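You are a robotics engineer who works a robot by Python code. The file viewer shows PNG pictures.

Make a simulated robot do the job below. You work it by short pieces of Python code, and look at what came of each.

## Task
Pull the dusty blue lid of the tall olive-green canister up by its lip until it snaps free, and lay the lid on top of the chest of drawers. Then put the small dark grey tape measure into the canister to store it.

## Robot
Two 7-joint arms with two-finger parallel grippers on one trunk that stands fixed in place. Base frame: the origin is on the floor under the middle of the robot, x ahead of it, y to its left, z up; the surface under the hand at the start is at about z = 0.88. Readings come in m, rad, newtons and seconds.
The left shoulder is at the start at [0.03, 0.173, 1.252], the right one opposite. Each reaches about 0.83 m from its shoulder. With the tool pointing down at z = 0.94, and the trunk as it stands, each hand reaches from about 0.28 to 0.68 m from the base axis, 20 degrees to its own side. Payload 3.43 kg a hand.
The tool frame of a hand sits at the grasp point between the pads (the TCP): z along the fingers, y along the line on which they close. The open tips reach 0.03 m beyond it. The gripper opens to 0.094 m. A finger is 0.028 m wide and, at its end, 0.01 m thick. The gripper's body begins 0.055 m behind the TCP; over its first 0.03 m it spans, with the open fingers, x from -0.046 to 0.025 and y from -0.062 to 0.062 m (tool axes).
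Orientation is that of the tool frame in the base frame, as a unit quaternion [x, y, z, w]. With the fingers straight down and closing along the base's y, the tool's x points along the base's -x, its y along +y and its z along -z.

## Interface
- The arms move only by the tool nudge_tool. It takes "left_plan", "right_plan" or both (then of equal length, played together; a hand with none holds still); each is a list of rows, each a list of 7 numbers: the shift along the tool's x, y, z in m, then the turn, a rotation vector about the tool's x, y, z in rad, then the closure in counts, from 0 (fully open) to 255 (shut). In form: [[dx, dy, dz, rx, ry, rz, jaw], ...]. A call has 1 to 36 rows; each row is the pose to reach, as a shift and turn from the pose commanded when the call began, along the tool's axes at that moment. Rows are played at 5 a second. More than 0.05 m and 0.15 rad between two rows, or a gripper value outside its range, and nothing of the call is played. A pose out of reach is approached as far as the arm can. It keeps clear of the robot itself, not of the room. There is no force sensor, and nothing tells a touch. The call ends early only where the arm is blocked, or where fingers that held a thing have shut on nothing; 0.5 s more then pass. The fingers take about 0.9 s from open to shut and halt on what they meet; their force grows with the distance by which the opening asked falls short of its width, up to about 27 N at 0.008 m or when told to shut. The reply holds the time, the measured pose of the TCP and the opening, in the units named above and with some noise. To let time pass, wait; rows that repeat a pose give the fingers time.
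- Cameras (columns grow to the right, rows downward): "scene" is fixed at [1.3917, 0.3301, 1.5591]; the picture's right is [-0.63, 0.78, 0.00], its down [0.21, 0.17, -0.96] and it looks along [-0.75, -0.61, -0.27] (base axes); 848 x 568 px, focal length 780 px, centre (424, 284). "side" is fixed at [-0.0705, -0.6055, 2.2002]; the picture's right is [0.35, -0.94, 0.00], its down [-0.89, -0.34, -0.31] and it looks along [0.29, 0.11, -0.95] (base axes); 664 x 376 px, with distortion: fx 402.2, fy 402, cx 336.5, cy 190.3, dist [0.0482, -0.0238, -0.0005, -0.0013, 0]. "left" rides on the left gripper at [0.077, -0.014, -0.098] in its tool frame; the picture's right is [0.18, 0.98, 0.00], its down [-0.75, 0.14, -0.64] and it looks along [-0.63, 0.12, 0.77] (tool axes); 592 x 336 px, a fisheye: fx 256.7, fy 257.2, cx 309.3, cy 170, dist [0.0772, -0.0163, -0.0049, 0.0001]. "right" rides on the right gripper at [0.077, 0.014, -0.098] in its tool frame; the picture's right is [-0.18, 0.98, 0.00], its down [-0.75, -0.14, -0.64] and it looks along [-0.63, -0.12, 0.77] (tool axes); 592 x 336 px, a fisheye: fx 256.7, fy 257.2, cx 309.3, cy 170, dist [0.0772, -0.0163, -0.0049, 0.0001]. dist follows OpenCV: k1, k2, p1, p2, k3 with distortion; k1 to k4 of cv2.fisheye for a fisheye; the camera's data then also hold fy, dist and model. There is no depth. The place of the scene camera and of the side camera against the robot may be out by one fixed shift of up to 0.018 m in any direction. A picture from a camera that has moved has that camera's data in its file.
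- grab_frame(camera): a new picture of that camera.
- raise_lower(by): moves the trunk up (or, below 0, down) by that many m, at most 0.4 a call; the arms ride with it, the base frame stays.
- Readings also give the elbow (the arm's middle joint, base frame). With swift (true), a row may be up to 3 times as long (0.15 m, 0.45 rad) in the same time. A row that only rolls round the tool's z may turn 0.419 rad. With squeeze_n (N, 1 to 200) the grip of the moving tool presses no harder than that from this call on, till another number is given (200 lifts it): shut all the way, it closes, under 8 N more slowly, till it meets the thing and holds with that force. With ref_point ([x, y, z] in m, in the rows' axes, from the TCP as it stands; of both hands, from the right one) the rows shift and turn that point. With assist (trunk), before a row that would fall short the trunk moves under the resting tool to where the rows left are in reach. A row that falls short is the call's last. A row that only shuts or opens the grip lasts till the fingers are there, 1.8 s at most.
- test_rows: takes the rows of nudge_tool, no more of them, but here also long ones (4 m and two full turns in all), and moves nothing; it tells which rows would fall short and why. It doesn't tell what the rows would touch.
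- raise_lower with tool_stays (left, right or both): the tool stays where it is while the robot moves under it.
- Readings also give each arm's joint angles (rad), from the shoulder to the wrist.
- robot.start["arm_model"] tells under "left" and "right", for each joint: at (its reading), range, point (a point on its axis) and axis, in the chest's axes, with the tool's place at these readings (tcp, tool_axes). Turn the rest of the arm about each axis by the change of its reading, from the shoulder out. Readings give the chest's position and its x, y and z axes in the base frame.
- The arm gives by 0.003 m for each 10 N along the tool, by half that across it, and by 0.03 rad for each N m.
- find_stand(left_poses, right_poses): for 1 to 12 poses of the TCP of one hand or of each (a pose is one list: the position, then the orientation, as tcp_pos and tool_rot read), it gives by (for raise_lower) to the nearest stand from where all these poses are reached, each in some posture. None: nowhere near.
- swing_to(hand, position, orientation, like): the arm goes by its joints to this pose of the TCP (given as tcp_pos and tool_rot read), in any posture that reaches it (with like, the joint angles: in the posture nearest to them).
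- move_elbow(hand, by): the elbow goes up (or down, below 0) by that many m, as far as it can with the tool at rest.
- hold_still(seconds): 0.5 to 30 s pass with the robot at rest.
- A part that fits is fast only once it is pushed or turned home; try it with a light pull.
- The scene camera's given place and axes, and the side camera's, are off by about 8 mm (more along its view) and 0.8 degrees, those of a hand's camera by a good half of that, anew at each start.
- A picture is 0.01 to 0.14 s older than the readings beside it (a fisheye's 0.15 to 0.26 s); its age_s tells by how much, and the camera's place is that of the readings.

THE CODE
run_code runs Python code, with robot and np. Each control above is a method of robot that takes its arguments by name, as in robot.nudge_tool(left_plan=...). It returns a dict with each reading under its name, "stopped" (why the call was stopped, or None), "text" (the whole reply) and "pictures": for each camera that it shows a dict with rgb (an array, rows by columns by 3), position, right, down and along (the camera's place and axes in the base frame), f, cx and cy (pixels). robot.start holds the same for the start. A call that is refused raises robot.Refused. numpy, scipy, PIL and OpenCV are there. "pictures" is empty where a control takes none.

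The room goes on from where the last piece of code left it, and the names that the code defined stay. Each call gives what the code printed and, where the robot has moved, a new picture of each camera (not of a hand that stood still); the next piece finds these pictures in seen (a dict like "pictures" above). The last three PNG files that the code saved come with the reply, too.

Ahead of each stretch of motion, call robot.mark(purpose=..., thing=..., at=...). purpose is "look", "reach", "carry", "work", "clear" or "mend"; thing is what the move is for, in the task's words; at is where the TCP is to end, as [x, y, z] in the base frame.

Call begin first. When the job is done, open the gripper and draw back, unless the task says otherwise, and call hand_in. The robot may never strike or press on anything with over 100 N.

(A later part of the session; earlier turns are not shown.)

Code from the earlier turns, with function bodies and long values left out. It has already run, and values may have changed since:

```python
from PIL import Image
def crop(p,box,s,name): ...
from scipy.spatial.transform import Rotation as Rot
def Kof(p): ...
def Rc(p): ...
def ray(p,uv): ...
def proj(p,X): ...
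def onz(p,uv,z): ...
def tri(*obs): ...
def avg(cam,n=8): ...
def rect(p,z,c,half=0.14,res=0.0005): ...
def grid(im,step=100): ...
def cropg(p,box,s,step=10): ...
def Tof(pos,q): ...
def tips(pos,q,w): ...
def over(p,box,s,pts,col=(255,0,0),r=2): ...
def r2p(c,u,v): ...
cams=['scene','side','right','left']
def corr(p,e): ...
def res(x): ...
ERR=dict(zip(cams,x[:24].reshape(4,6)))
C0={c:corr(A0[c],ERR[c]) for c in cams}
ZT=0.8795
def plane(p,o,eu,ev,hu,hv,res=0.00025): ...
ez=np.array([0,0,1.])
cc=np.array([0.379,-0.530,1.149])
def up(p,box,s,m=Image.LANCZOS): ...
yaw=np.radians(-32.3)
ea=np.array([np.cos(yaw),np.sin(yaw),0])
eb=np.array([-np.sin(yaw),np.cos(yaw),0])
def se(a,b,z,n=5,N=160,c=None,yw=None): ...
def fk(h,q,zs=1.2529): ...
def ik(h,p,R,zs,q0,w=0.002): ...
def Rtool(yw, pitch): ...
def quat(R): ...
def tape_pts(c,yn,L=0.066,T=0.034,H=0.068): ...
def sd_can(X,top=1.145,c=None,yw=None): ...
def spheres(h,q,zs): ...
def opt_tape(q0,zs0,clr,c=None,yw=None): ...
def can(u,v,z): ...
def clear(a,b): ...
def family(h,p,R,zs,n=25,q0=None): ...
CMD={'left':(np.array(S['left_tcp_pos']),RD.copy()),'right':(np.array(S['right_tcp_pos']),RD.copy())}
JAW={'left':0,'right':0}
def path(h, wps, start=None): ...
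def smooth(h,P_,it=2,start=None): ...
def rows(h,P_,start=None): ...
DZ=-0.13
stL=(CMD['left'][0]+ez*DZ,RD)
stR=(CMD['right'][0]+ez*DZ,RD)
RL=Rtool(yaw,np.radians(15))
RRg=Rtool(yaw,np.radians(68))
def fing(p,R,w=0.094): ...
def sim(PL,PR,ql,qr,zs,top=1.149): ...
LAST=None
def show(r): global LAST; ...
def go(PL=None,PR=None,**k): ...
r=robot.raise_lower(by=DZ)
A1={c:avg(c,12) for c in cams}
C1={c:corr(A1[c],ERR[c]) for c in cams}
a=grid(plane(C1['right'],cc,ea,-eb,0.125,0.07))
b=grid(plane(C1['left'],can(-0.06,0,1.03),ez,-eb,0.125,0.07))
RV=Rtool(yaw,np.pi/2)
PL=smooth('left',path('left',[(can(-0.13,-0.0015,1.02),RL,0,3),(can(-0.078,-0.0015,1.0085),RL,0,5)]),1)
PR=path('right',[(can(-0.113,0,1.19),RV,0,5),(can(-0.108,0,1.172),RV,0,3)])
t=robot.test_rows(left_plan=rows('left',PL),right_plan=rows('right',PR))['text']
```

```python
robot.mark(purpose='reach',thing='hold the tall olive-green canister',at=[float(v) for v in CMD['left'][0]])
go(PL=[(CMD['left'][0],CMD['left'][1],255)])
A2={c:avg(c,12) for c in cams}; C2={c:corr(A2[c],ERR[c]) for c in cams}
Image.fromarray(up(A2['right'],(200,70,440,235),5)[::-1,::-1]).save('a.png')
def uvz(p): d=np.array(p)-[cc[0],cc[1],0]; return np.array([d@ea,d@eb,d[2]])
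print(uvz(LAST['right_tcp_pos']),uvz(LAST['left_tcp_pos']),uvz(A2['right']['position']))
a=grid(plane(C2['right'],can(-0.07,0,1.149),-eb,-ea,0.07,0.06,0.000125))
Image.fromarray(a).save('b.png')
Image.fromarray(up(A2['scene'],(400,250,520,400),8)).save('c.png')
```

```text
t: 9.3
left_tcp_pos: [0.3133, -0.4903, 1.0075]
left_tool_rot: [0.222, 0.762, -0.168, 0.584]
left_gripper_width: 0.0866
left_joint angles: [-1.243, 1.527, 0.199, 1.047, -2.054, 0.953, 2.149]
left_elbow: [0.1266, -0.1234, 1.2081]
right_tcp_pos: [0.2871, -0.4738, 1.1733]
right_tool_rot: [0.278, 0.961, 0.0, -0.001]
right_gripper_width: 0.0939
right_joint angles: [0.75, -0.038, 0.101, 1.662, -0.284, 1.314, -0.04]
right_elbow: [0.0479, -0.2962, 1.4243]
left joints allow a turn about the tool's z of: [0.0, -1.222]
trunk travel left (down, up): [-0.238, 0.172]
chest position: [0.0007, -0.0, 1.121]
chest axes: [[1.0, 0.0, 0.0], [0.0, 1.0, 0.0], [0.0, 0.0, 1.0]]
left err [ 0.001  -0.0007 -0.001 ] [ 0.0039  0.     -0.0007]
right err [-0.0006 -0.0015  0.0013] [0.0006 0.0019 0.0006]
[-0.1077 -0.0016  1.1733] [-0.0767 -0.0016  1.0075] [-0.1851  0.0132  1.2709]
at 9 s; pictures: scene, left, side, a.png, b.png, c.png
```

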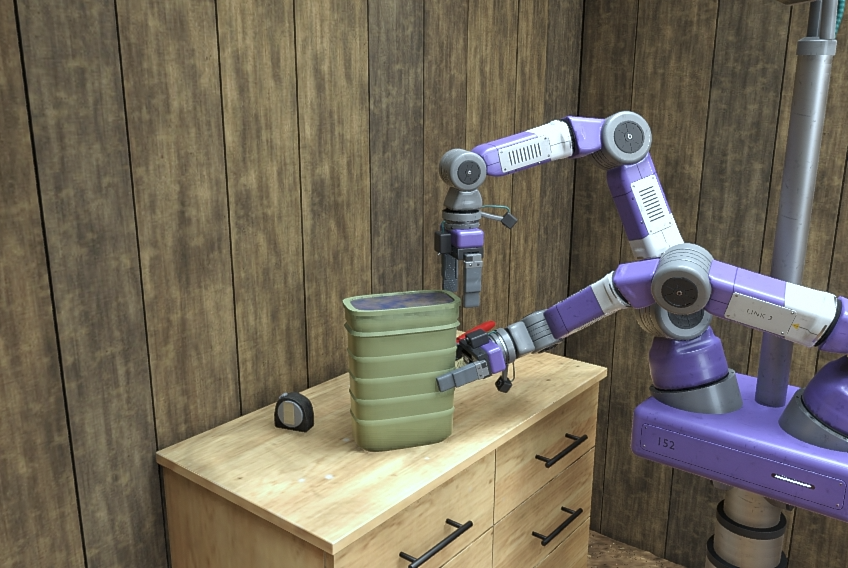

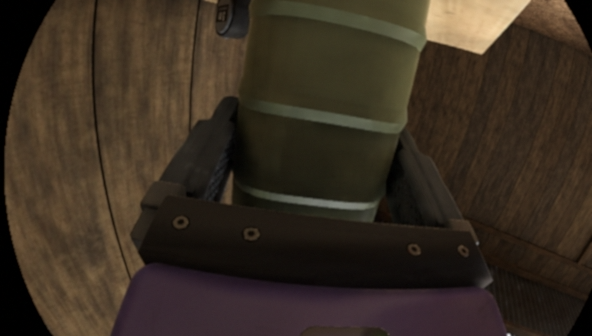

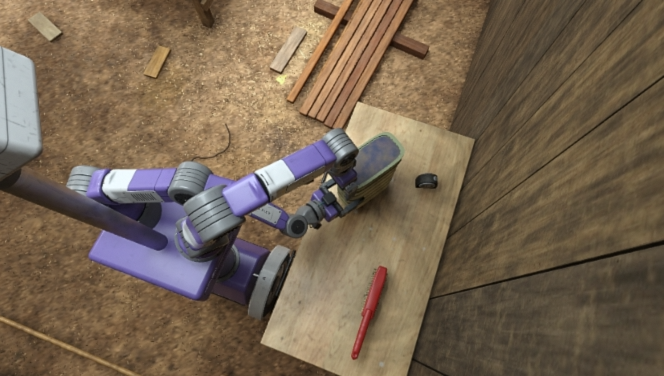

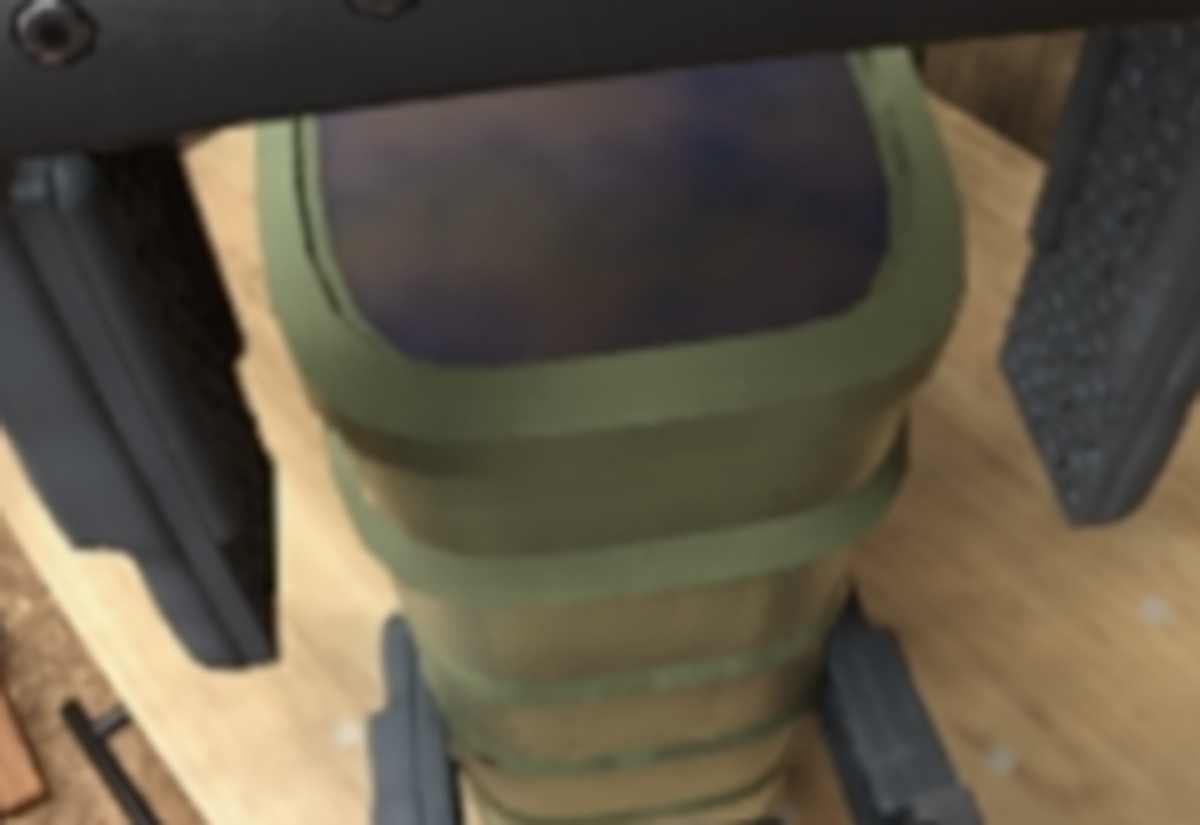

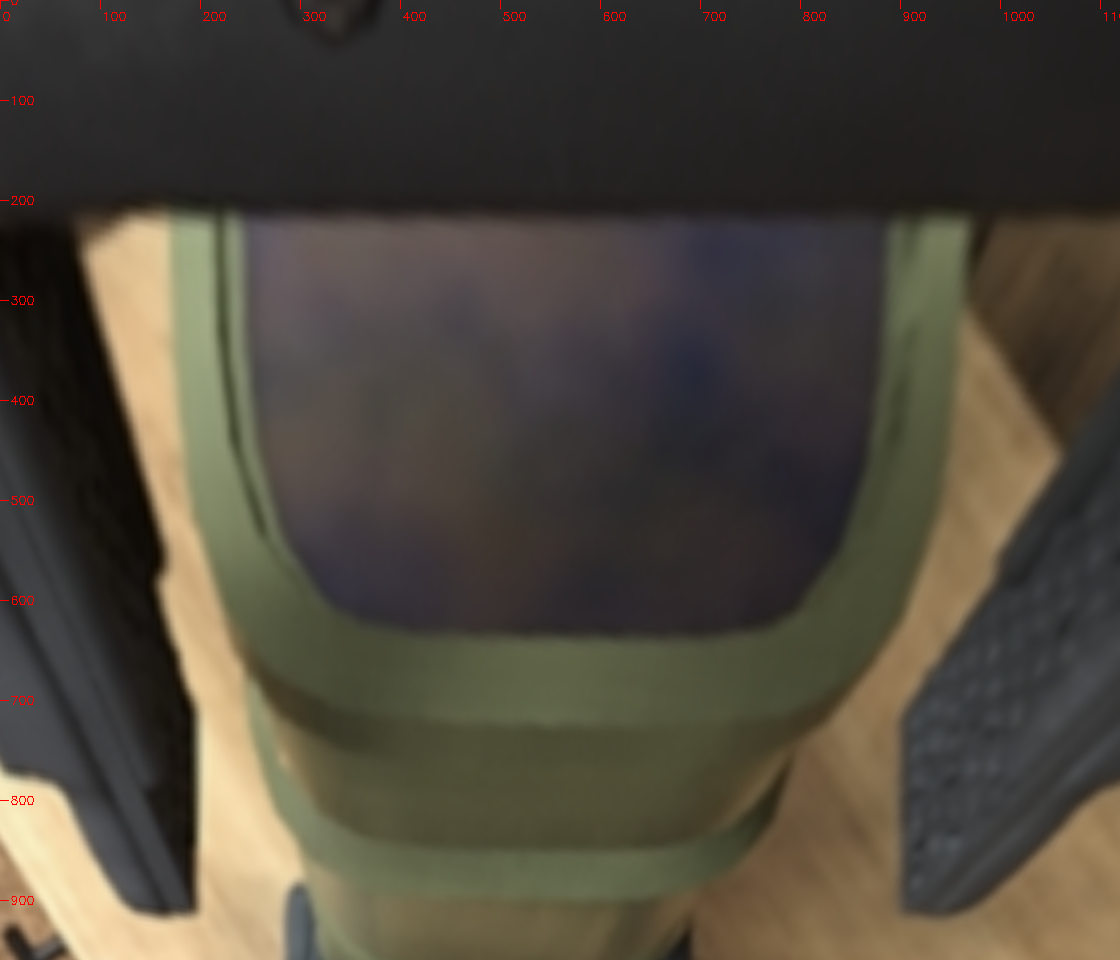

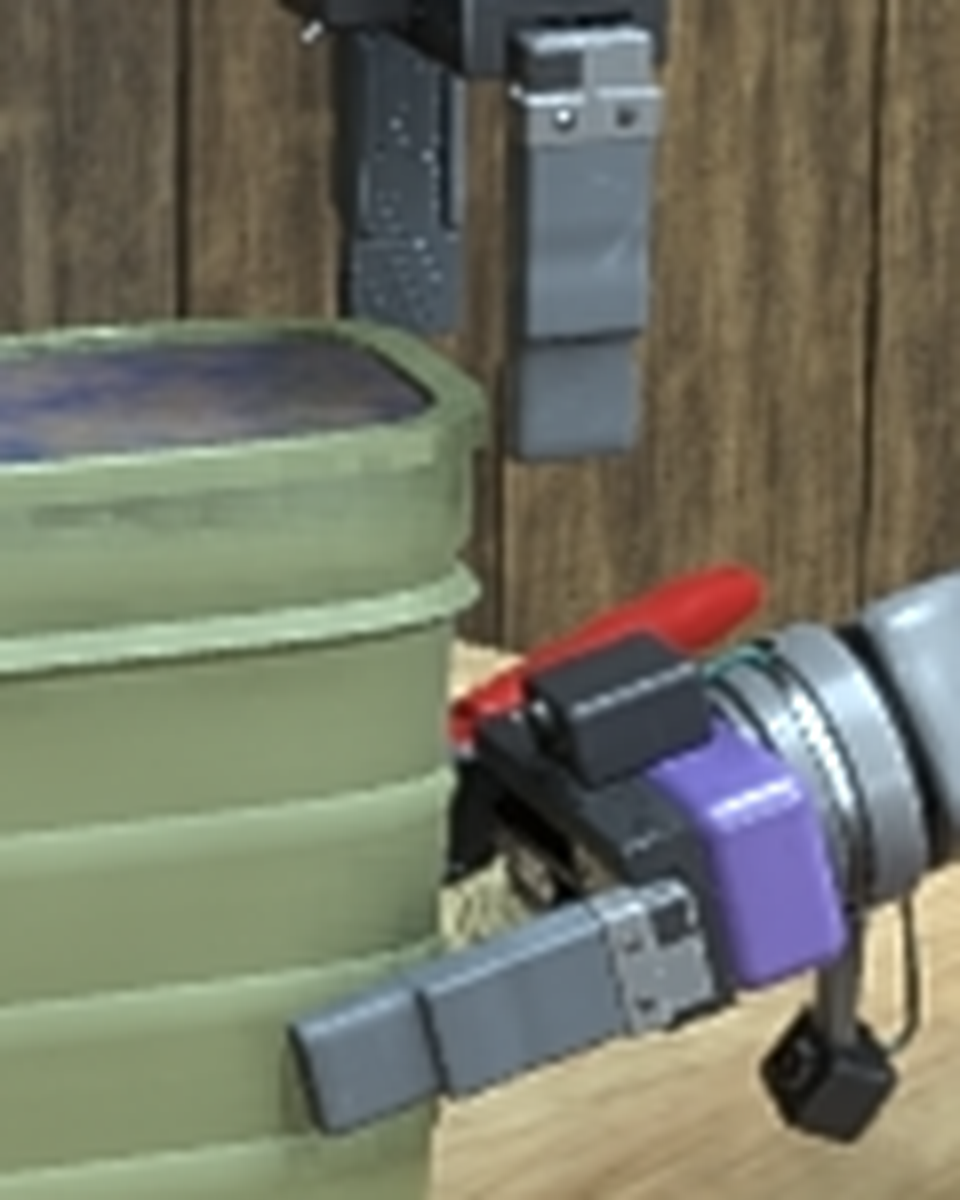

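```python
tgt=can(-0.0845,-0.0012,1.1675)
robot.mark(purpose='reach',thing='lip of the dusty blue lid',at=[float(v) for v in tgt])
go(PR=path('right',[(can(-0.095,-0.0012,1.168),RV,0,2),(tgt,RV,0,3)]))
A3={c:avg(c,8) for c in ['right','scene']}; C3={c:corr(A3[c],ERR[c]) for c in A3}
print(uvz(LAST['right_tcp_pos']),uvz(LAST['left_tcp_pos']),uvz(A3['right']['position']))
Image.fromarray(grid(plane(C3['right'],can(-0.07,0,1.149),-eb,-ea,0.07,0.06,0.000125))).save('b.png')
Image.fromarray(up(A3['scene'],(400,250,520,400),8)).save('c.png')
```

```text
t: 10.8
left_tcp_pos: [0.3133, -0.4904, 1.0076]
left_tool_rot: [0.222, 0.762, -0.168, 0.585]
left_gripper_width: 0.0866
left_joint angles: [-1.243, 1.529, 0.199, 1.045, -2.054, 0.953, 2.149]
left_elbow: [0.1266, -0.1234, 1.2081]
right_tcp_pos: [0.307, -0.4869, 1.1674]
right_tool_rot: [0.277, 0.961, 0.001, 0.0]
right_gripper_width: 0.0939
right_joint angles: [0.744, 0.04, 0.101, 1.571, -0.291, 1.328, -0.038]
right_elbow: [0.0691, -0.308, 1.4136]
right joints allow a turn about the tool's z of: [1.396, -2.967]
trunk travel left (down, up): [-0.238, 0.172]
chest position: [0.0007, -0.0, 1.121]
chest axes: [[1.0, 0.0, 0.0], [0.0, 1.0, 0.0], [0.0, 0.0, 1.0]]
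left err [ 0.001  -0.0008 -0.0009] [ 0.0034 -0.0015 -0.0004]
right err [ 0.0001 -0.001  -0.0001] [ 0.0019 -0.0006  0.0025]
[-0.0839 -0.002   1.1674] [-0.0767 -0.0016  1.0076] [-0.1612  0.0118  1.2668]
at 11 s; pictures: scene, right, side, b.png, c.png
```

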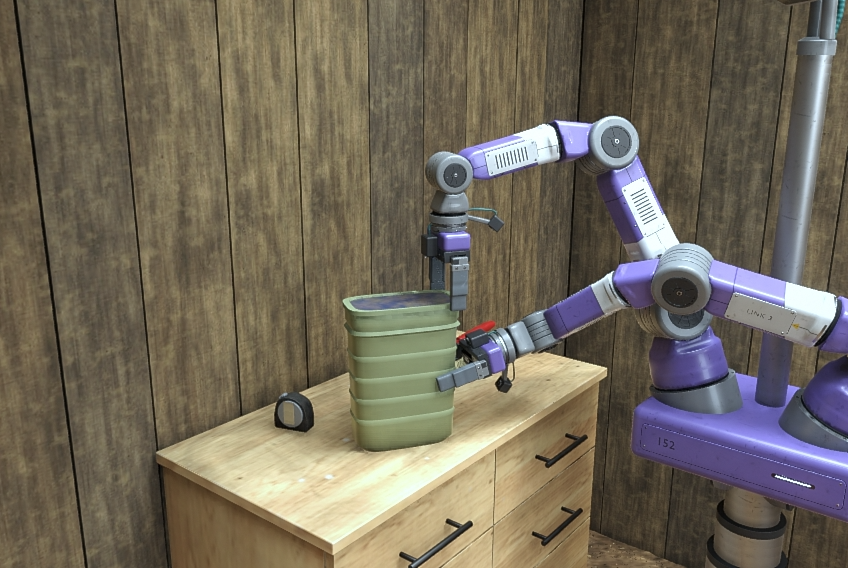

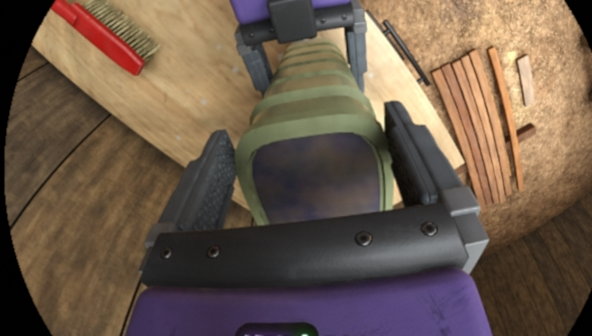

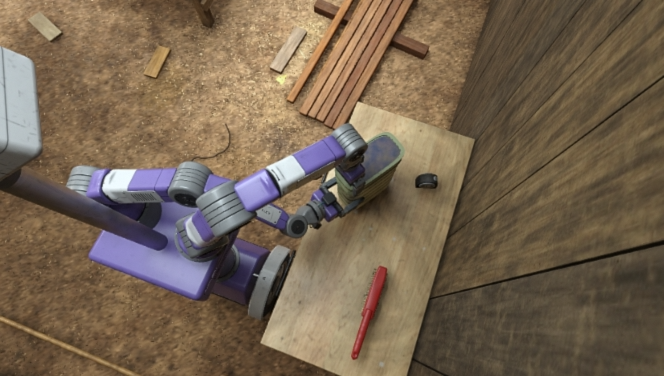

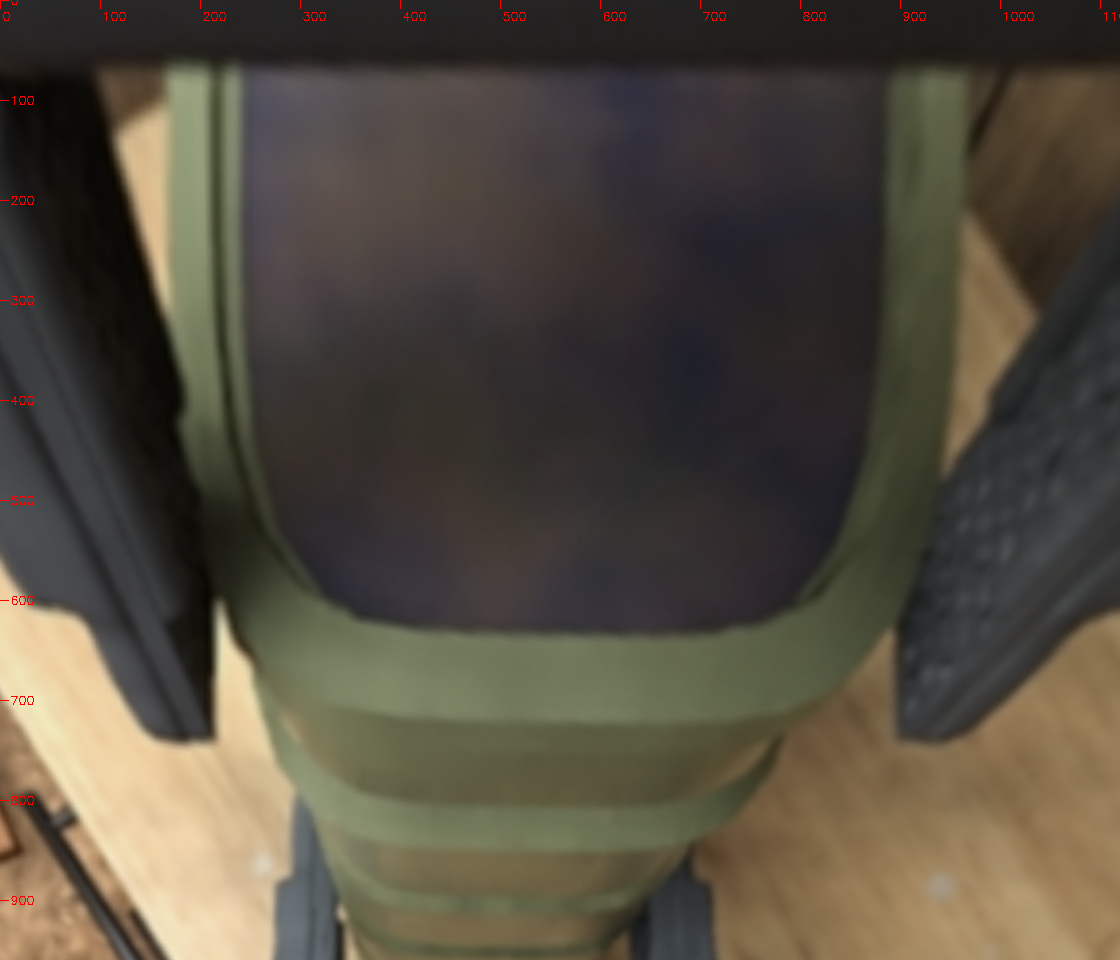

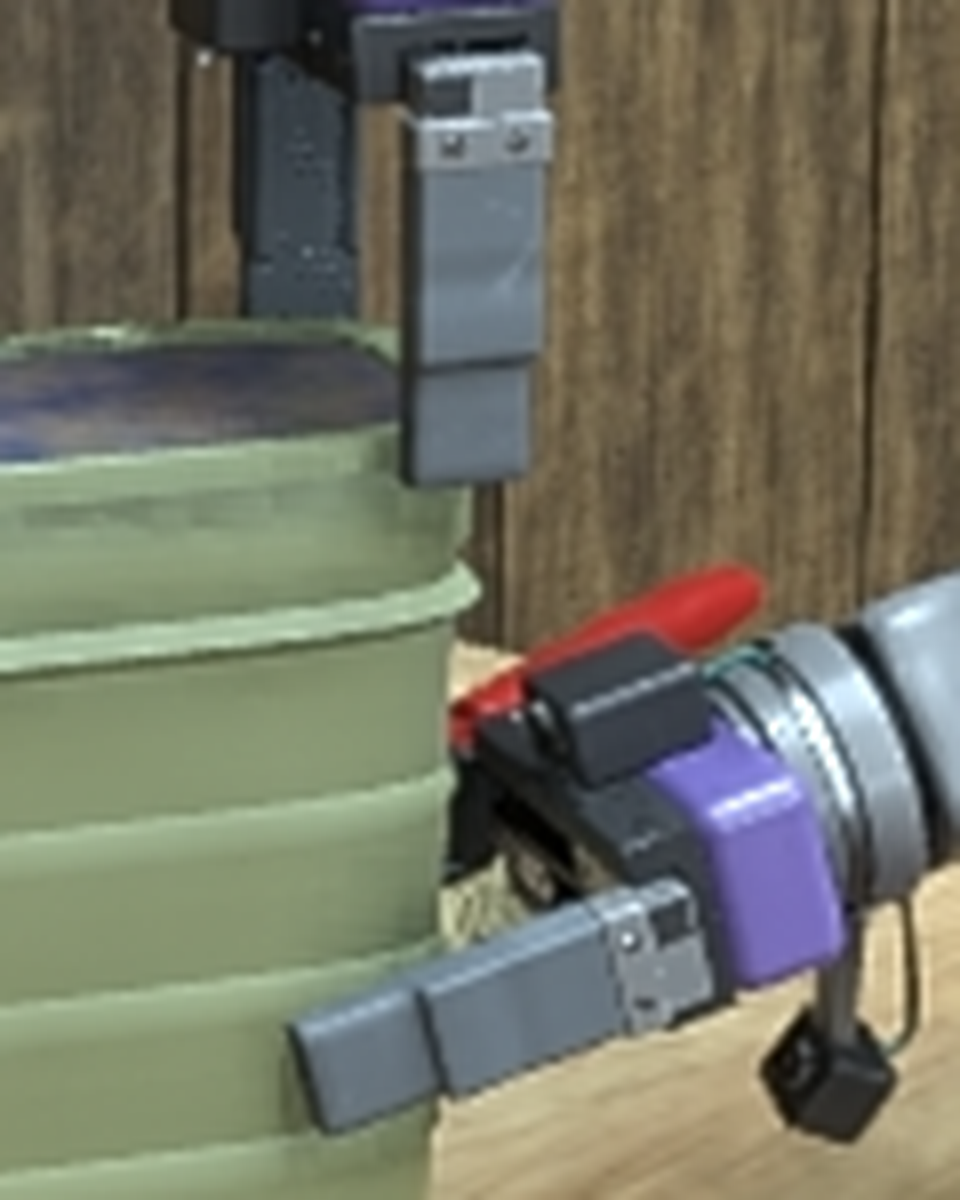

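```python
r=go(PR=[(tgt,RV,255)])
if r['right_gripper_width']>0.086:
    robot.mark(purpose='work',thing='pull the dusty blue lid up by its lip',at=[float(v) for v in tgt+ez*0.018])
    go(PR=path('right',[(tgt+ez*0.018,RV,255,5)]))
A4={c:robot.grab_frame(camera=c)['pictures'][c] for c in ['scene']}
Image.fromarray(up(A4['scene'],(330,250,520,460),6)).save('c.png')
```

```text
t: 12.0
left_tcp_pos: [0.3132, -0.4904, 1.0076]
left_tool_rot: [0.222, 0.762, -0.167, 0.585]
left_gripper_width: 0.0866
left_joint angles: [-1.243, 1.527, 0.199, 1.045, -2.054, 0.953, 2.147]
left_elbow: [0.1266, -0.1234, 1.2081]
right_tcp_pos: [0.3068, -0.4869, 1.1694]
right_tool_rot: [0.277, 0.961, 0.001, 0.0]
right_gripper_width: 0.0906
right_joint angles: [0.744, 0.038, 0.103, 1.571, -0.29, 1.328, -0.038]
right_elbow: [0.0691, -0.308, 1.4136]
right joints allow a turn about the tool's z of: [1.396, -2.967]
trunk travel left (down, up): [-0.238, 0.172]
chest position: [0.0007, -0.0, 1.121]
chest axes: [[1.0, 0.0, 0.0], [0.0, 1.0, 0.0], [0.0, 0.0, 1.0]]
left err [ 0.0009 -0.0008 -0.0009] [ 0.005  -0.0019  0.0008]
right err [-0.0001 -0.001   0.0019] [ 0.0019 -0.0006  0.0025]
t: 13.3
left_tcp_pos: [0.3133, -0.4904, 1.0076]
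left_tool_rot: [0.222, 0.762, -0.168, 0.585]
left_gripper_width: 0.0866
left_joint angles: [-1.243, 1.529, 0.199, 1.045, -2.054, 0.953, 2.149]
left_elbow: [0.1266, -0.1234, 1.2081]
right_tcp_pos: [0.3068, -0.4865, 1.1866]
right_tool_rot: [0.278, 0.961, 0.002, -0.001]
right_gripper_width: 0.0906
right_joint angles: [0.735, 0.037, 0.106, 1.522, -0.29, 1.384, -0.04]
right_elbow: [0.0674, -0.3104, 1.4113]
right joints allow a turn about the tool's z of: [1.047, -2.967]
trunk travel left (down, up): [-0.238, 0.172]
chest position: [0.0007, -0.0001, 1.121]
chest axes: [[1.0, 0.0, 0.0], [0.0, 1.0, 0.0001], [0.0, -0.0001, 1.0]]
left err [ 0.001  -0.0008 -0.0009] [ 0.0034 -0.0015 -0.0004]
right err [-0.0001 -0.0006  0.0011] [0.0044 0.0008 0.0006]
at 13 s; pictures: scene, right, side, c.png
```

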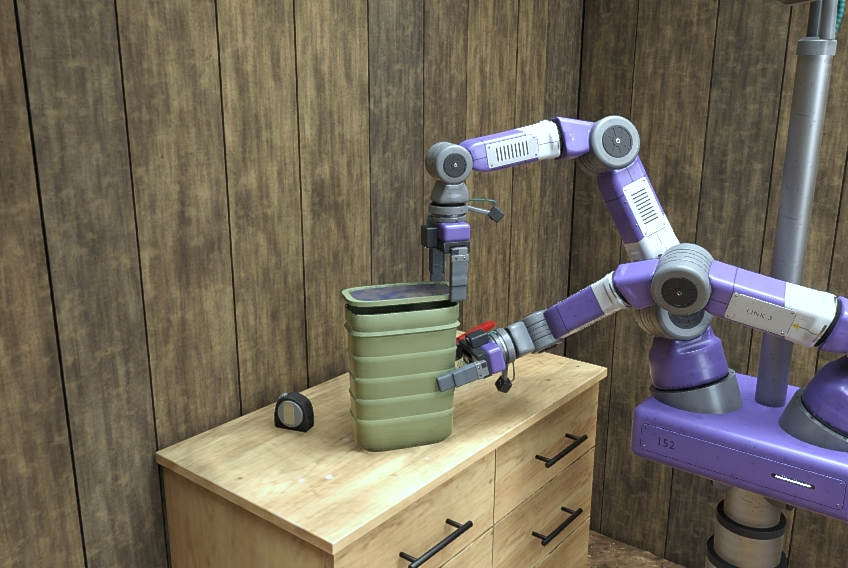

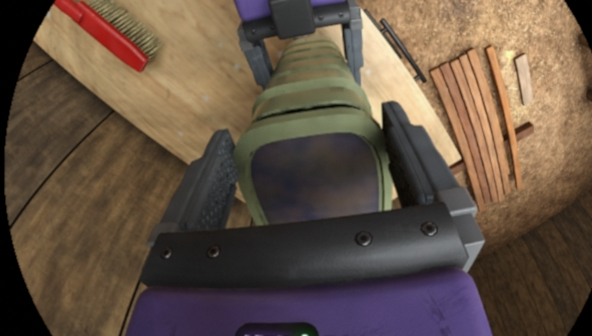

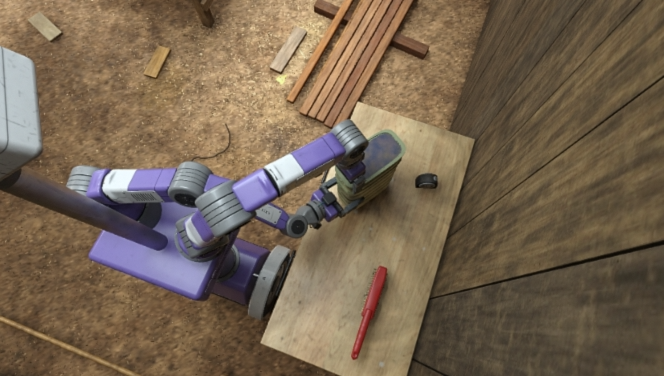

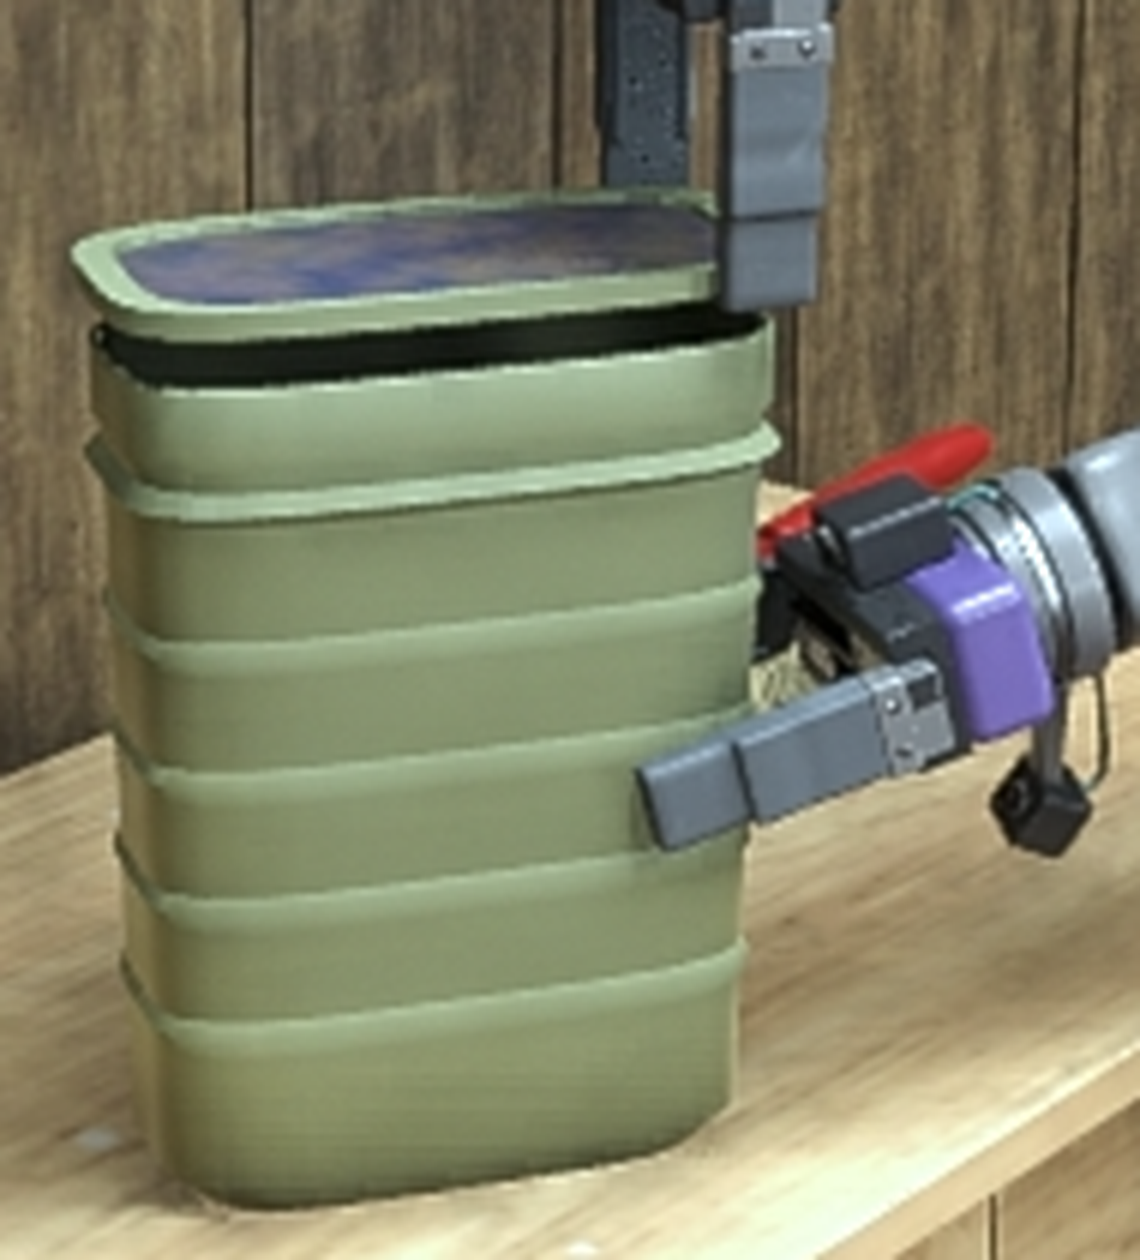

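```python
place=can(-0.066,-0.195,ZT+0.0315)
PR=smooth('right',path('right',[(can(-0.084,-0.012,1.203),RV,255,2),(can(-0.075,-0.165,1.20),RV,255,6),(can(-0.066,-0.195,1.12),RV,255,3),(place+ez*0.045,RV,255,5),(place+ez*0.018,RV,255,2)]),2)
JAW['left']=0
p0=CMD['left'][0]
PL=[(p0,RL,0)]*4+smooth('left',path('left',[(can(-0.15,0,1.035),RL,0,4),([0.275,-0.31,1.11],Rtool(np.radians(-45),np.radians(35)),0,5),([0.34,-0.14,1.17],Rtool(np.radians(-35),np.radians(60)),0,5)]),1)
t=robot.test_rows(left_plan=rows('left',PL),right_plan=rows('right',PR))['text']; print(t,place)
robot.mark(purpose='carry',thing='dusty blue lid to the top of the chest of drawers',at=[float(v) for v in place])
if t.startswith('every'): go(PL,PR)
```

```text
left hand would fall short: row 11 (row 11: the arm would meet the other arm; short by 0.012 m and 0.035 rad; another posture of the arm reaches the last pose; with assist the robot looks for a place from which the rows are in reach) [ 0.219  -0.6596  0.911 ]
at 13 s; pictures: scene, side
```

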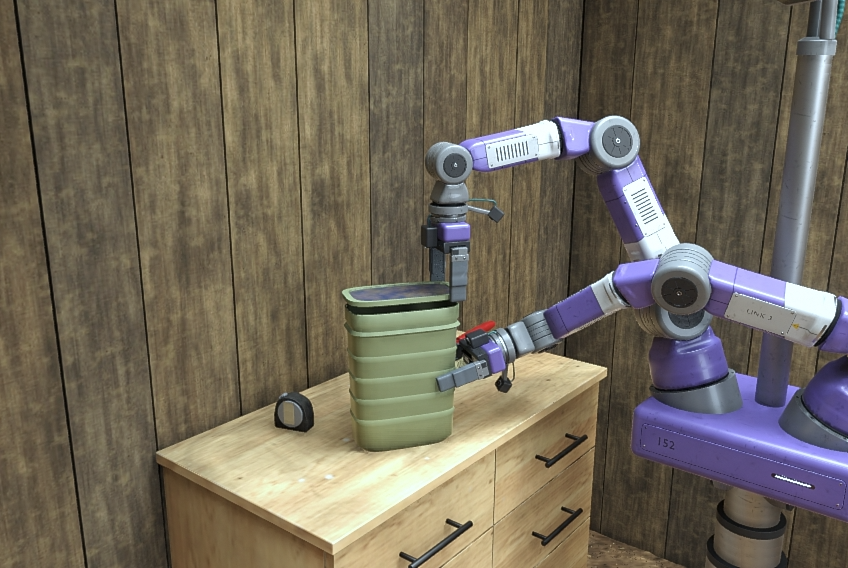

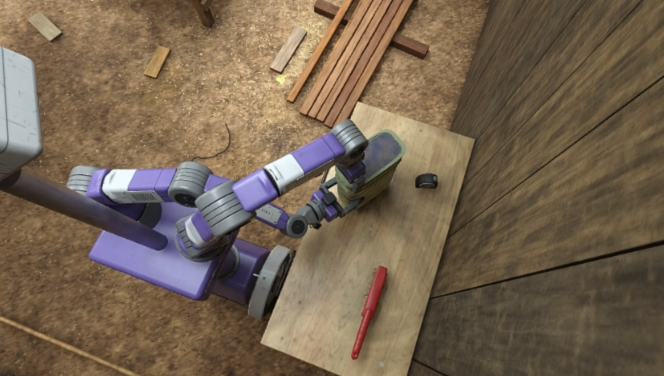

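```python
PR=smooth('right',path('right',[(can(-0.084,-0.010,1.203),RV,255,3),(can(-0.075,-0.165,1.20),RV,255,9),(can(-0.066,-0.195,1.12),RV,255,3),(place+ez*0.045,RV,255,5),(place+ez*0.018,RV,255,2)]),2)
PL=smooth('left',path('left',[(can(-0.145,0,1.026),RL,0,3),([0.275,-0.36,1.06],Rtool(np.radians(-58),np.radians(28)),0,5),([0.34,-0.19,1.13],Rtool(np.radians(-55),np.radians(50)),0,7),([0.37,-0.10,1.17],Rtool(np.radians(-40),np.radians(65)),0,7)]),1)
t=robot.test_rows(left_plan=rows('left',PL),right_plan=rows('right',PR))['text']; print(t,place)
print([round(sd_can(fing(*a[:2])).min(),3) for a in PL[:10]])
if t.startswith('every') and min(sd_can(fing(*a[:2])).min() for a in PL[3:])>0.005:
    robot.mark(purpose='clear',thing='let go of the canister',at=[float(v) for v in p0])
    go(PL=[(p0,RL,0)])
    robot.mark(purpose='carry',thing='dusty blue lid to the top of the chest of drawers',at=[float(v) for v in place])
    go(PL,PR)
```

```text
every row is in reach [ 0.219  -0.6596  0.911 ]
[np.float64(-0.005), np.float64(-0.001), np.float64(0.01), np.float64(0.021), np.float64(0.032), np.float64(0.043), np.float64(0.055), np.float64(0.067), np.float64(0.077), np.float64(0.091)]
t: 14.1
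left_tcp_pos: [0.3134, -0.4905, 1.0077]
left_tool_rot: [0.222, 0.762, -0.168, 0.585]
left_gripper_width: 0.0936
left_joint angles: [-1.243, 1.529, 0.199, 1.044, -2.054, 0.953, 2.147]
left_elbow: [0.1266, -0.1234, 1.2081]
right_tcp_pos: [0.3067, -0.4864, 1.1863]
right_tool_rot: [0.278, 0.961, 0.002, -0.001]
right_gripper_width: 0.0906
right_joint angles: [0.735, 0.037, 0.106, 1.522, -0.29, 1.384, -0.04]
right_elbow: [0.0674, -0.3104, 1.4113]
left joints allow a turn about the tool's z of: [0.0, -1.222]
trunk travel left (down, up): [-0.238, 0.172]
chest position: [0.0007, -0.0, 1.121]
chest axes: [[1.0, 0.0, 0.0], [0.0, 1.0, 0.0], [0.0, 0.0, 1.0]]
left err [ 0.0011 -0.0009 -0.0008] [ 0.0034 -0.0015 -0.0004]
right err [-0.0002 -0.0005  0.0008] [0.0044 0.0008 0.0006]
t: 19.5
left_tcp_pos: [0.3703, -0.1012, 1.1712]
left_tool_rot: [0.334, 0.917, -0.072, 0.204]
left_gripper_width: 0.0936
left_joint angles: [-0.428, 0.353, 0.461, 1.887, -0.604, 0.848, 0.48]
left_elbow: [0.1532, 0.2051, 1.4211]
right_tcp_pos: [0.2179, -0.6611, 0.9278]
right_tool_rot: [0.278, 0.961, 0.0, 0.001]
right_gripper_width: 0.0906
right_joint angles: [1.098, 0.56, -0.122, 1.391, -0.08, 0.866, -0.588]
right_elbow: [0.1184, -0.4322, 1.2955]
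left joints allow a turn about the tool's z of: [3.84, -3.316]
right joints allow a turn about the tool's z of: [4.189, -2.793]
trunk travel left (down, up): [-0.238, 0.172]
chest position: [0.0006, -0.0, 1.1209]
chest axes: [[1.0, 0.0, 0.0001], [0.0, 1.0, 0.0], [-0.0001, 0.0, 1.0]]
left err [ 0.0003 -0.0012  0.0012] [ 0.0033 -0.0027  0.0005]
right err [-0.0011 -0.0015 -0.0012] [-0.0006 -0.0019  0.0006]
at 19 s; pictures: scene, right, left, side
```

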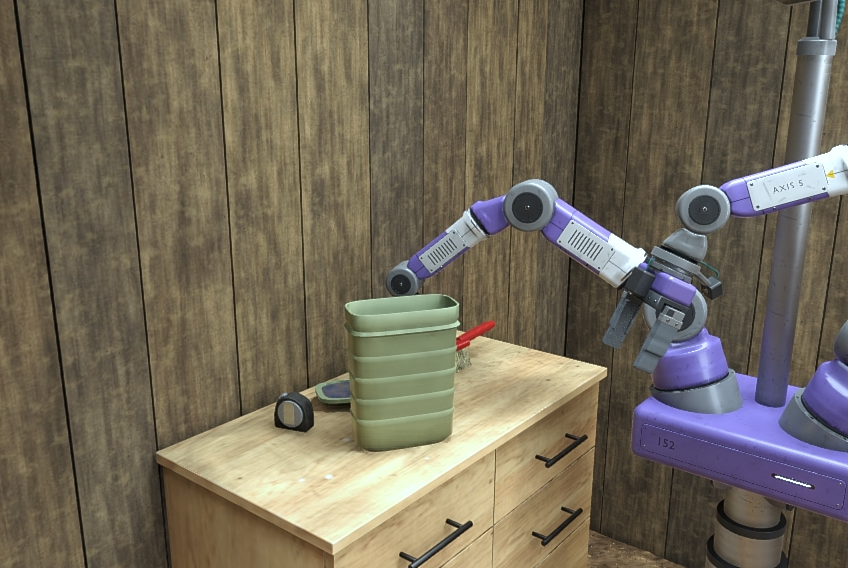

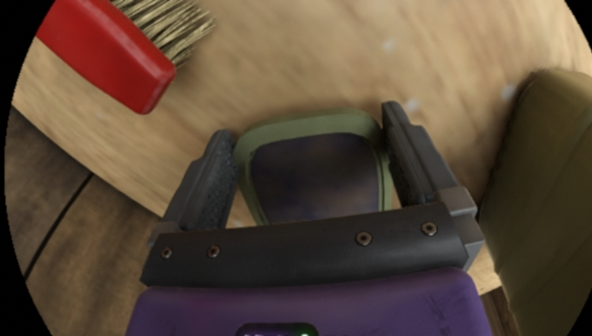

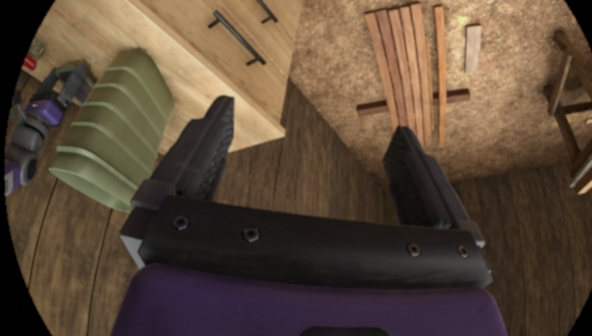

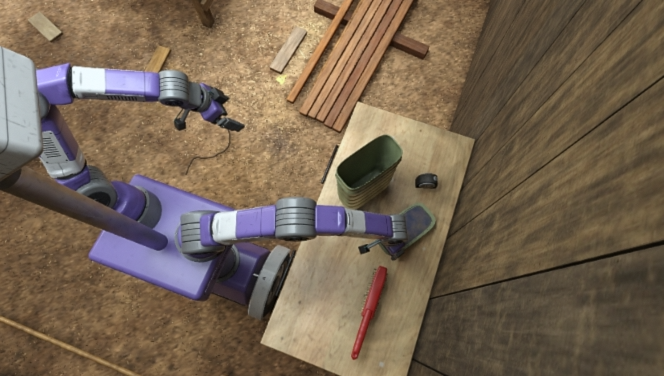

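```python
A5=avg('right',4); C5=corr(A5,ERR['right'])
X,e=tri((C5,(411.5,106)),(C0['right'],r2p('right',280,533)),(C0['side'],r2p('side',285,536))); print(X,e)
X2,e=tri((C5,(508.5,91.5)),(C0['right'],r2p('right',215,495))); print(X2,e)
if abs(X[2]-ZT)<0.003:
    go(PR=path('right',[(place+ez*0.007,RV,255,1),(place+ez*0.001,RV,255,2)]))
    robot.mark(purpose='clear',thing='let go of the dusty blue lid',at=[float(v) for v in place])
    go(PR=[(CMD['right'][0],RV,0)])
```

```text
[ 0.2604 -0.599   0.8751] [array([ 3.8, -2.7]), array([-0.1,  0.4]), array([0.7, 0.5])]
[ 0.2987 -0.5339  0.8739] [array([ 0.3, -1. ]), array([-0.2,  0.2])]
at 19 s; pictures: none, as the robot has not moved
```

```python
ims=[grid(rect(p,ZT,(0.28,-0.62),half=0.14,res=0.0005)) for p in [C5,C2['right'],C3['right'],C0['side']]]
Image.fromarray(np.vstack([np.hstack(ims[:2]),np.hstack(ims[2:])])).save('a.png')
s5=corr(avg('scene',4),ERR['scene'])
lc=can(-0.066+0.0845,-0.195,0)
Image.fromarray(over(s5,(300,365,360,415),16,se(.1014,.0495,0.9278-0.0185,c=lc))).save('b.png')
```

```text
at 19 s; pictures: a.png, b.png
```

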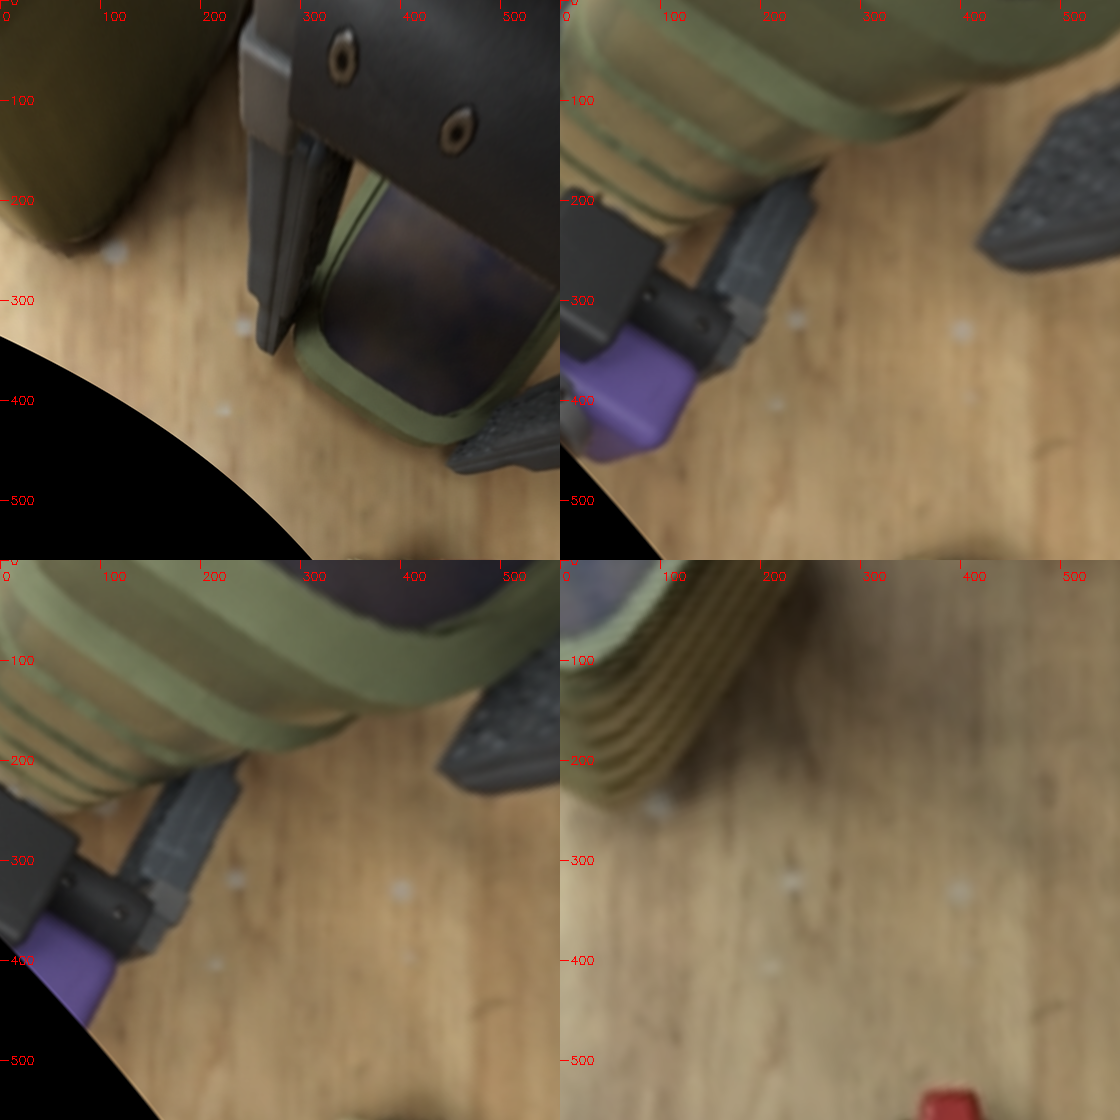

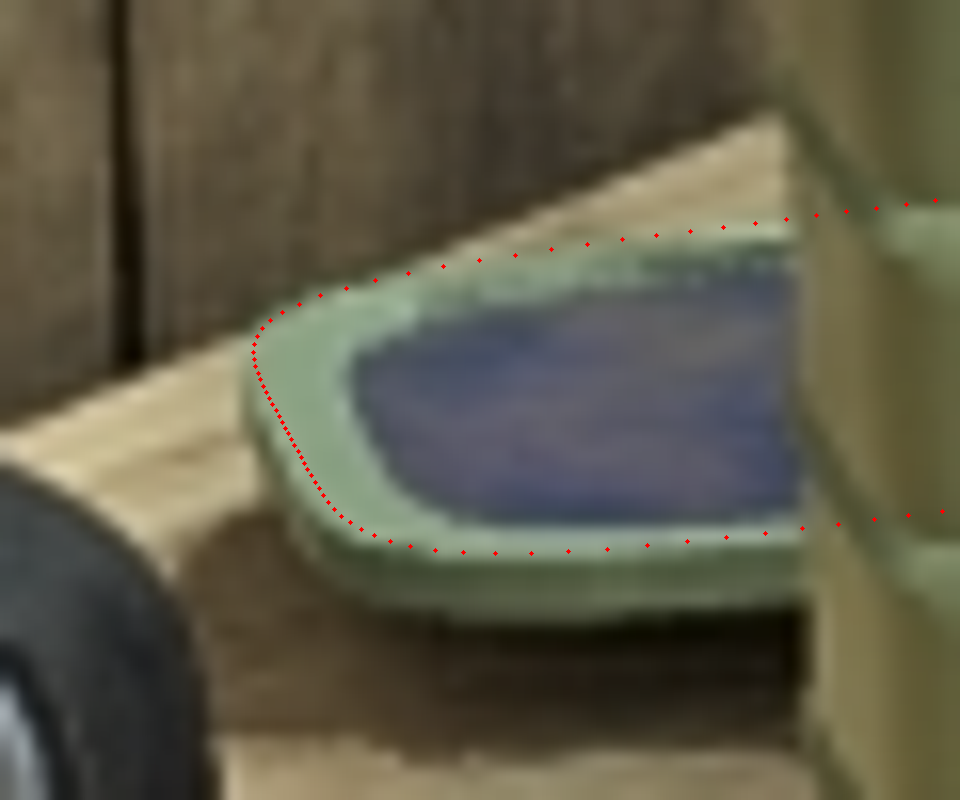

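```python
go(PR=path('right',[(place+ez*0.007,RV,255,1),(place-ez*0.0005,RV,255,2)]))
robot.mark(purpose='clear',thing='let go of the dusty blue lid',at=[float(v) for v in place])
go(PR=[(CMD['right'][0],RV,0)])
A6={c:avg(c,6) for c in ['scene','side']}; C6={c:corr(A6[c],ERR[c]) for c in A6}
Image.fromarray(over(C6['scene'],(300,365,360,415),16,se(.1014,.0495,ZT+.008,c=lc))).save('b.png')
ims=[grid(plane(C6[c],can(0,0,1.143),ea,-eb,0.125,0.07)) for c in C6]
Image.fromarray(np.vstack(ims)).save('a.png')
```

```text
t: 20.4
left_tcp_pos: [0.3704, -0.1013, 1.1716]
left_tool_rot: [0.336, 0.917, -0.073, 0.203]
left_gripper_width: 0.0936
left_joint angles: [-0.428, 0.351, 0.461, 1.887, -0.604, 0.848, 0.478]
left_elbow: [0.1532, 0.2051, 1.4211]
right_tcp_pos: [0.219, -0.6617, 0.9103]
right_tool_rot: [0.278, 0.961, 0.0, 0.0]
right_gripper_width: 0.0906
right_joint angles: [1.103, 0.599, -0.122, 1.384, -0.077, 0.836, -0.59]
right_elbow: [0.1189, -0.4374, 1.2858]
right joints allow a turn about the tool's z of: [4.189, -2.793]
trunk travel left (down, up): [-0.238, 0.172]
chest position: [0.0008, -0.0002, 1.1209]
chest axes: [[1.0, 0.0, -0.0001], [0.0, 1.0, 0.0002], [0.0001, -0.0002, 1.0]]
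left err [ 0.0004 -0.0013  0.0016] [ 0.0029 -0.0005 -0.0037]
right err [-0.     -0.0021 -0.0002] [0.     0.     0.0006]
t: 21.0
left_tcp_pos: [0.3703, -0.1012, 1.1716]
left_tool_rot: [0.336, 0.917, -0.073, 0.203]
left_gripper_width: 0.0936
left_joint angles: [-0.428, 0.351, 0.461, 1.887, -0.604, 0.848, 0.478]
left_elbow: [0.1532, 0.2051, 1.4211]
right_tcp_pos: [0.219, -0.6617, 0.9102]
right_tool_rot: [0.278, 0.961, 0.0, 0.0]
right_gripper_width: 0.0942
right_joint angles: [1.103, 0.599, -0.122, 1.382, -0.077, 0.838, -0.59]
right_elbow: [0.1225, -0.4352, 1.2884]
right joints allow a turn about the tool's z of: [4.189, -2.793]
trunk travel left (down, up): [-0.238, 0.172]
chest position: [0.0007, -0.0, 1.1209]
chest axes: [[1.0, 0.0, 0.0], [0.0, 1.0, 0.0], [0.0, 0.0, 1.0]]
left err [ 0.0003 -0.0012  0.0016] [ 0.0029 -0.0005 -0.0037]
right err [-0.     -0.0021 -0.0003] [0.     0.     0.0006]
at 21 s; pictures: scene, right, side, b.png, a.png
```

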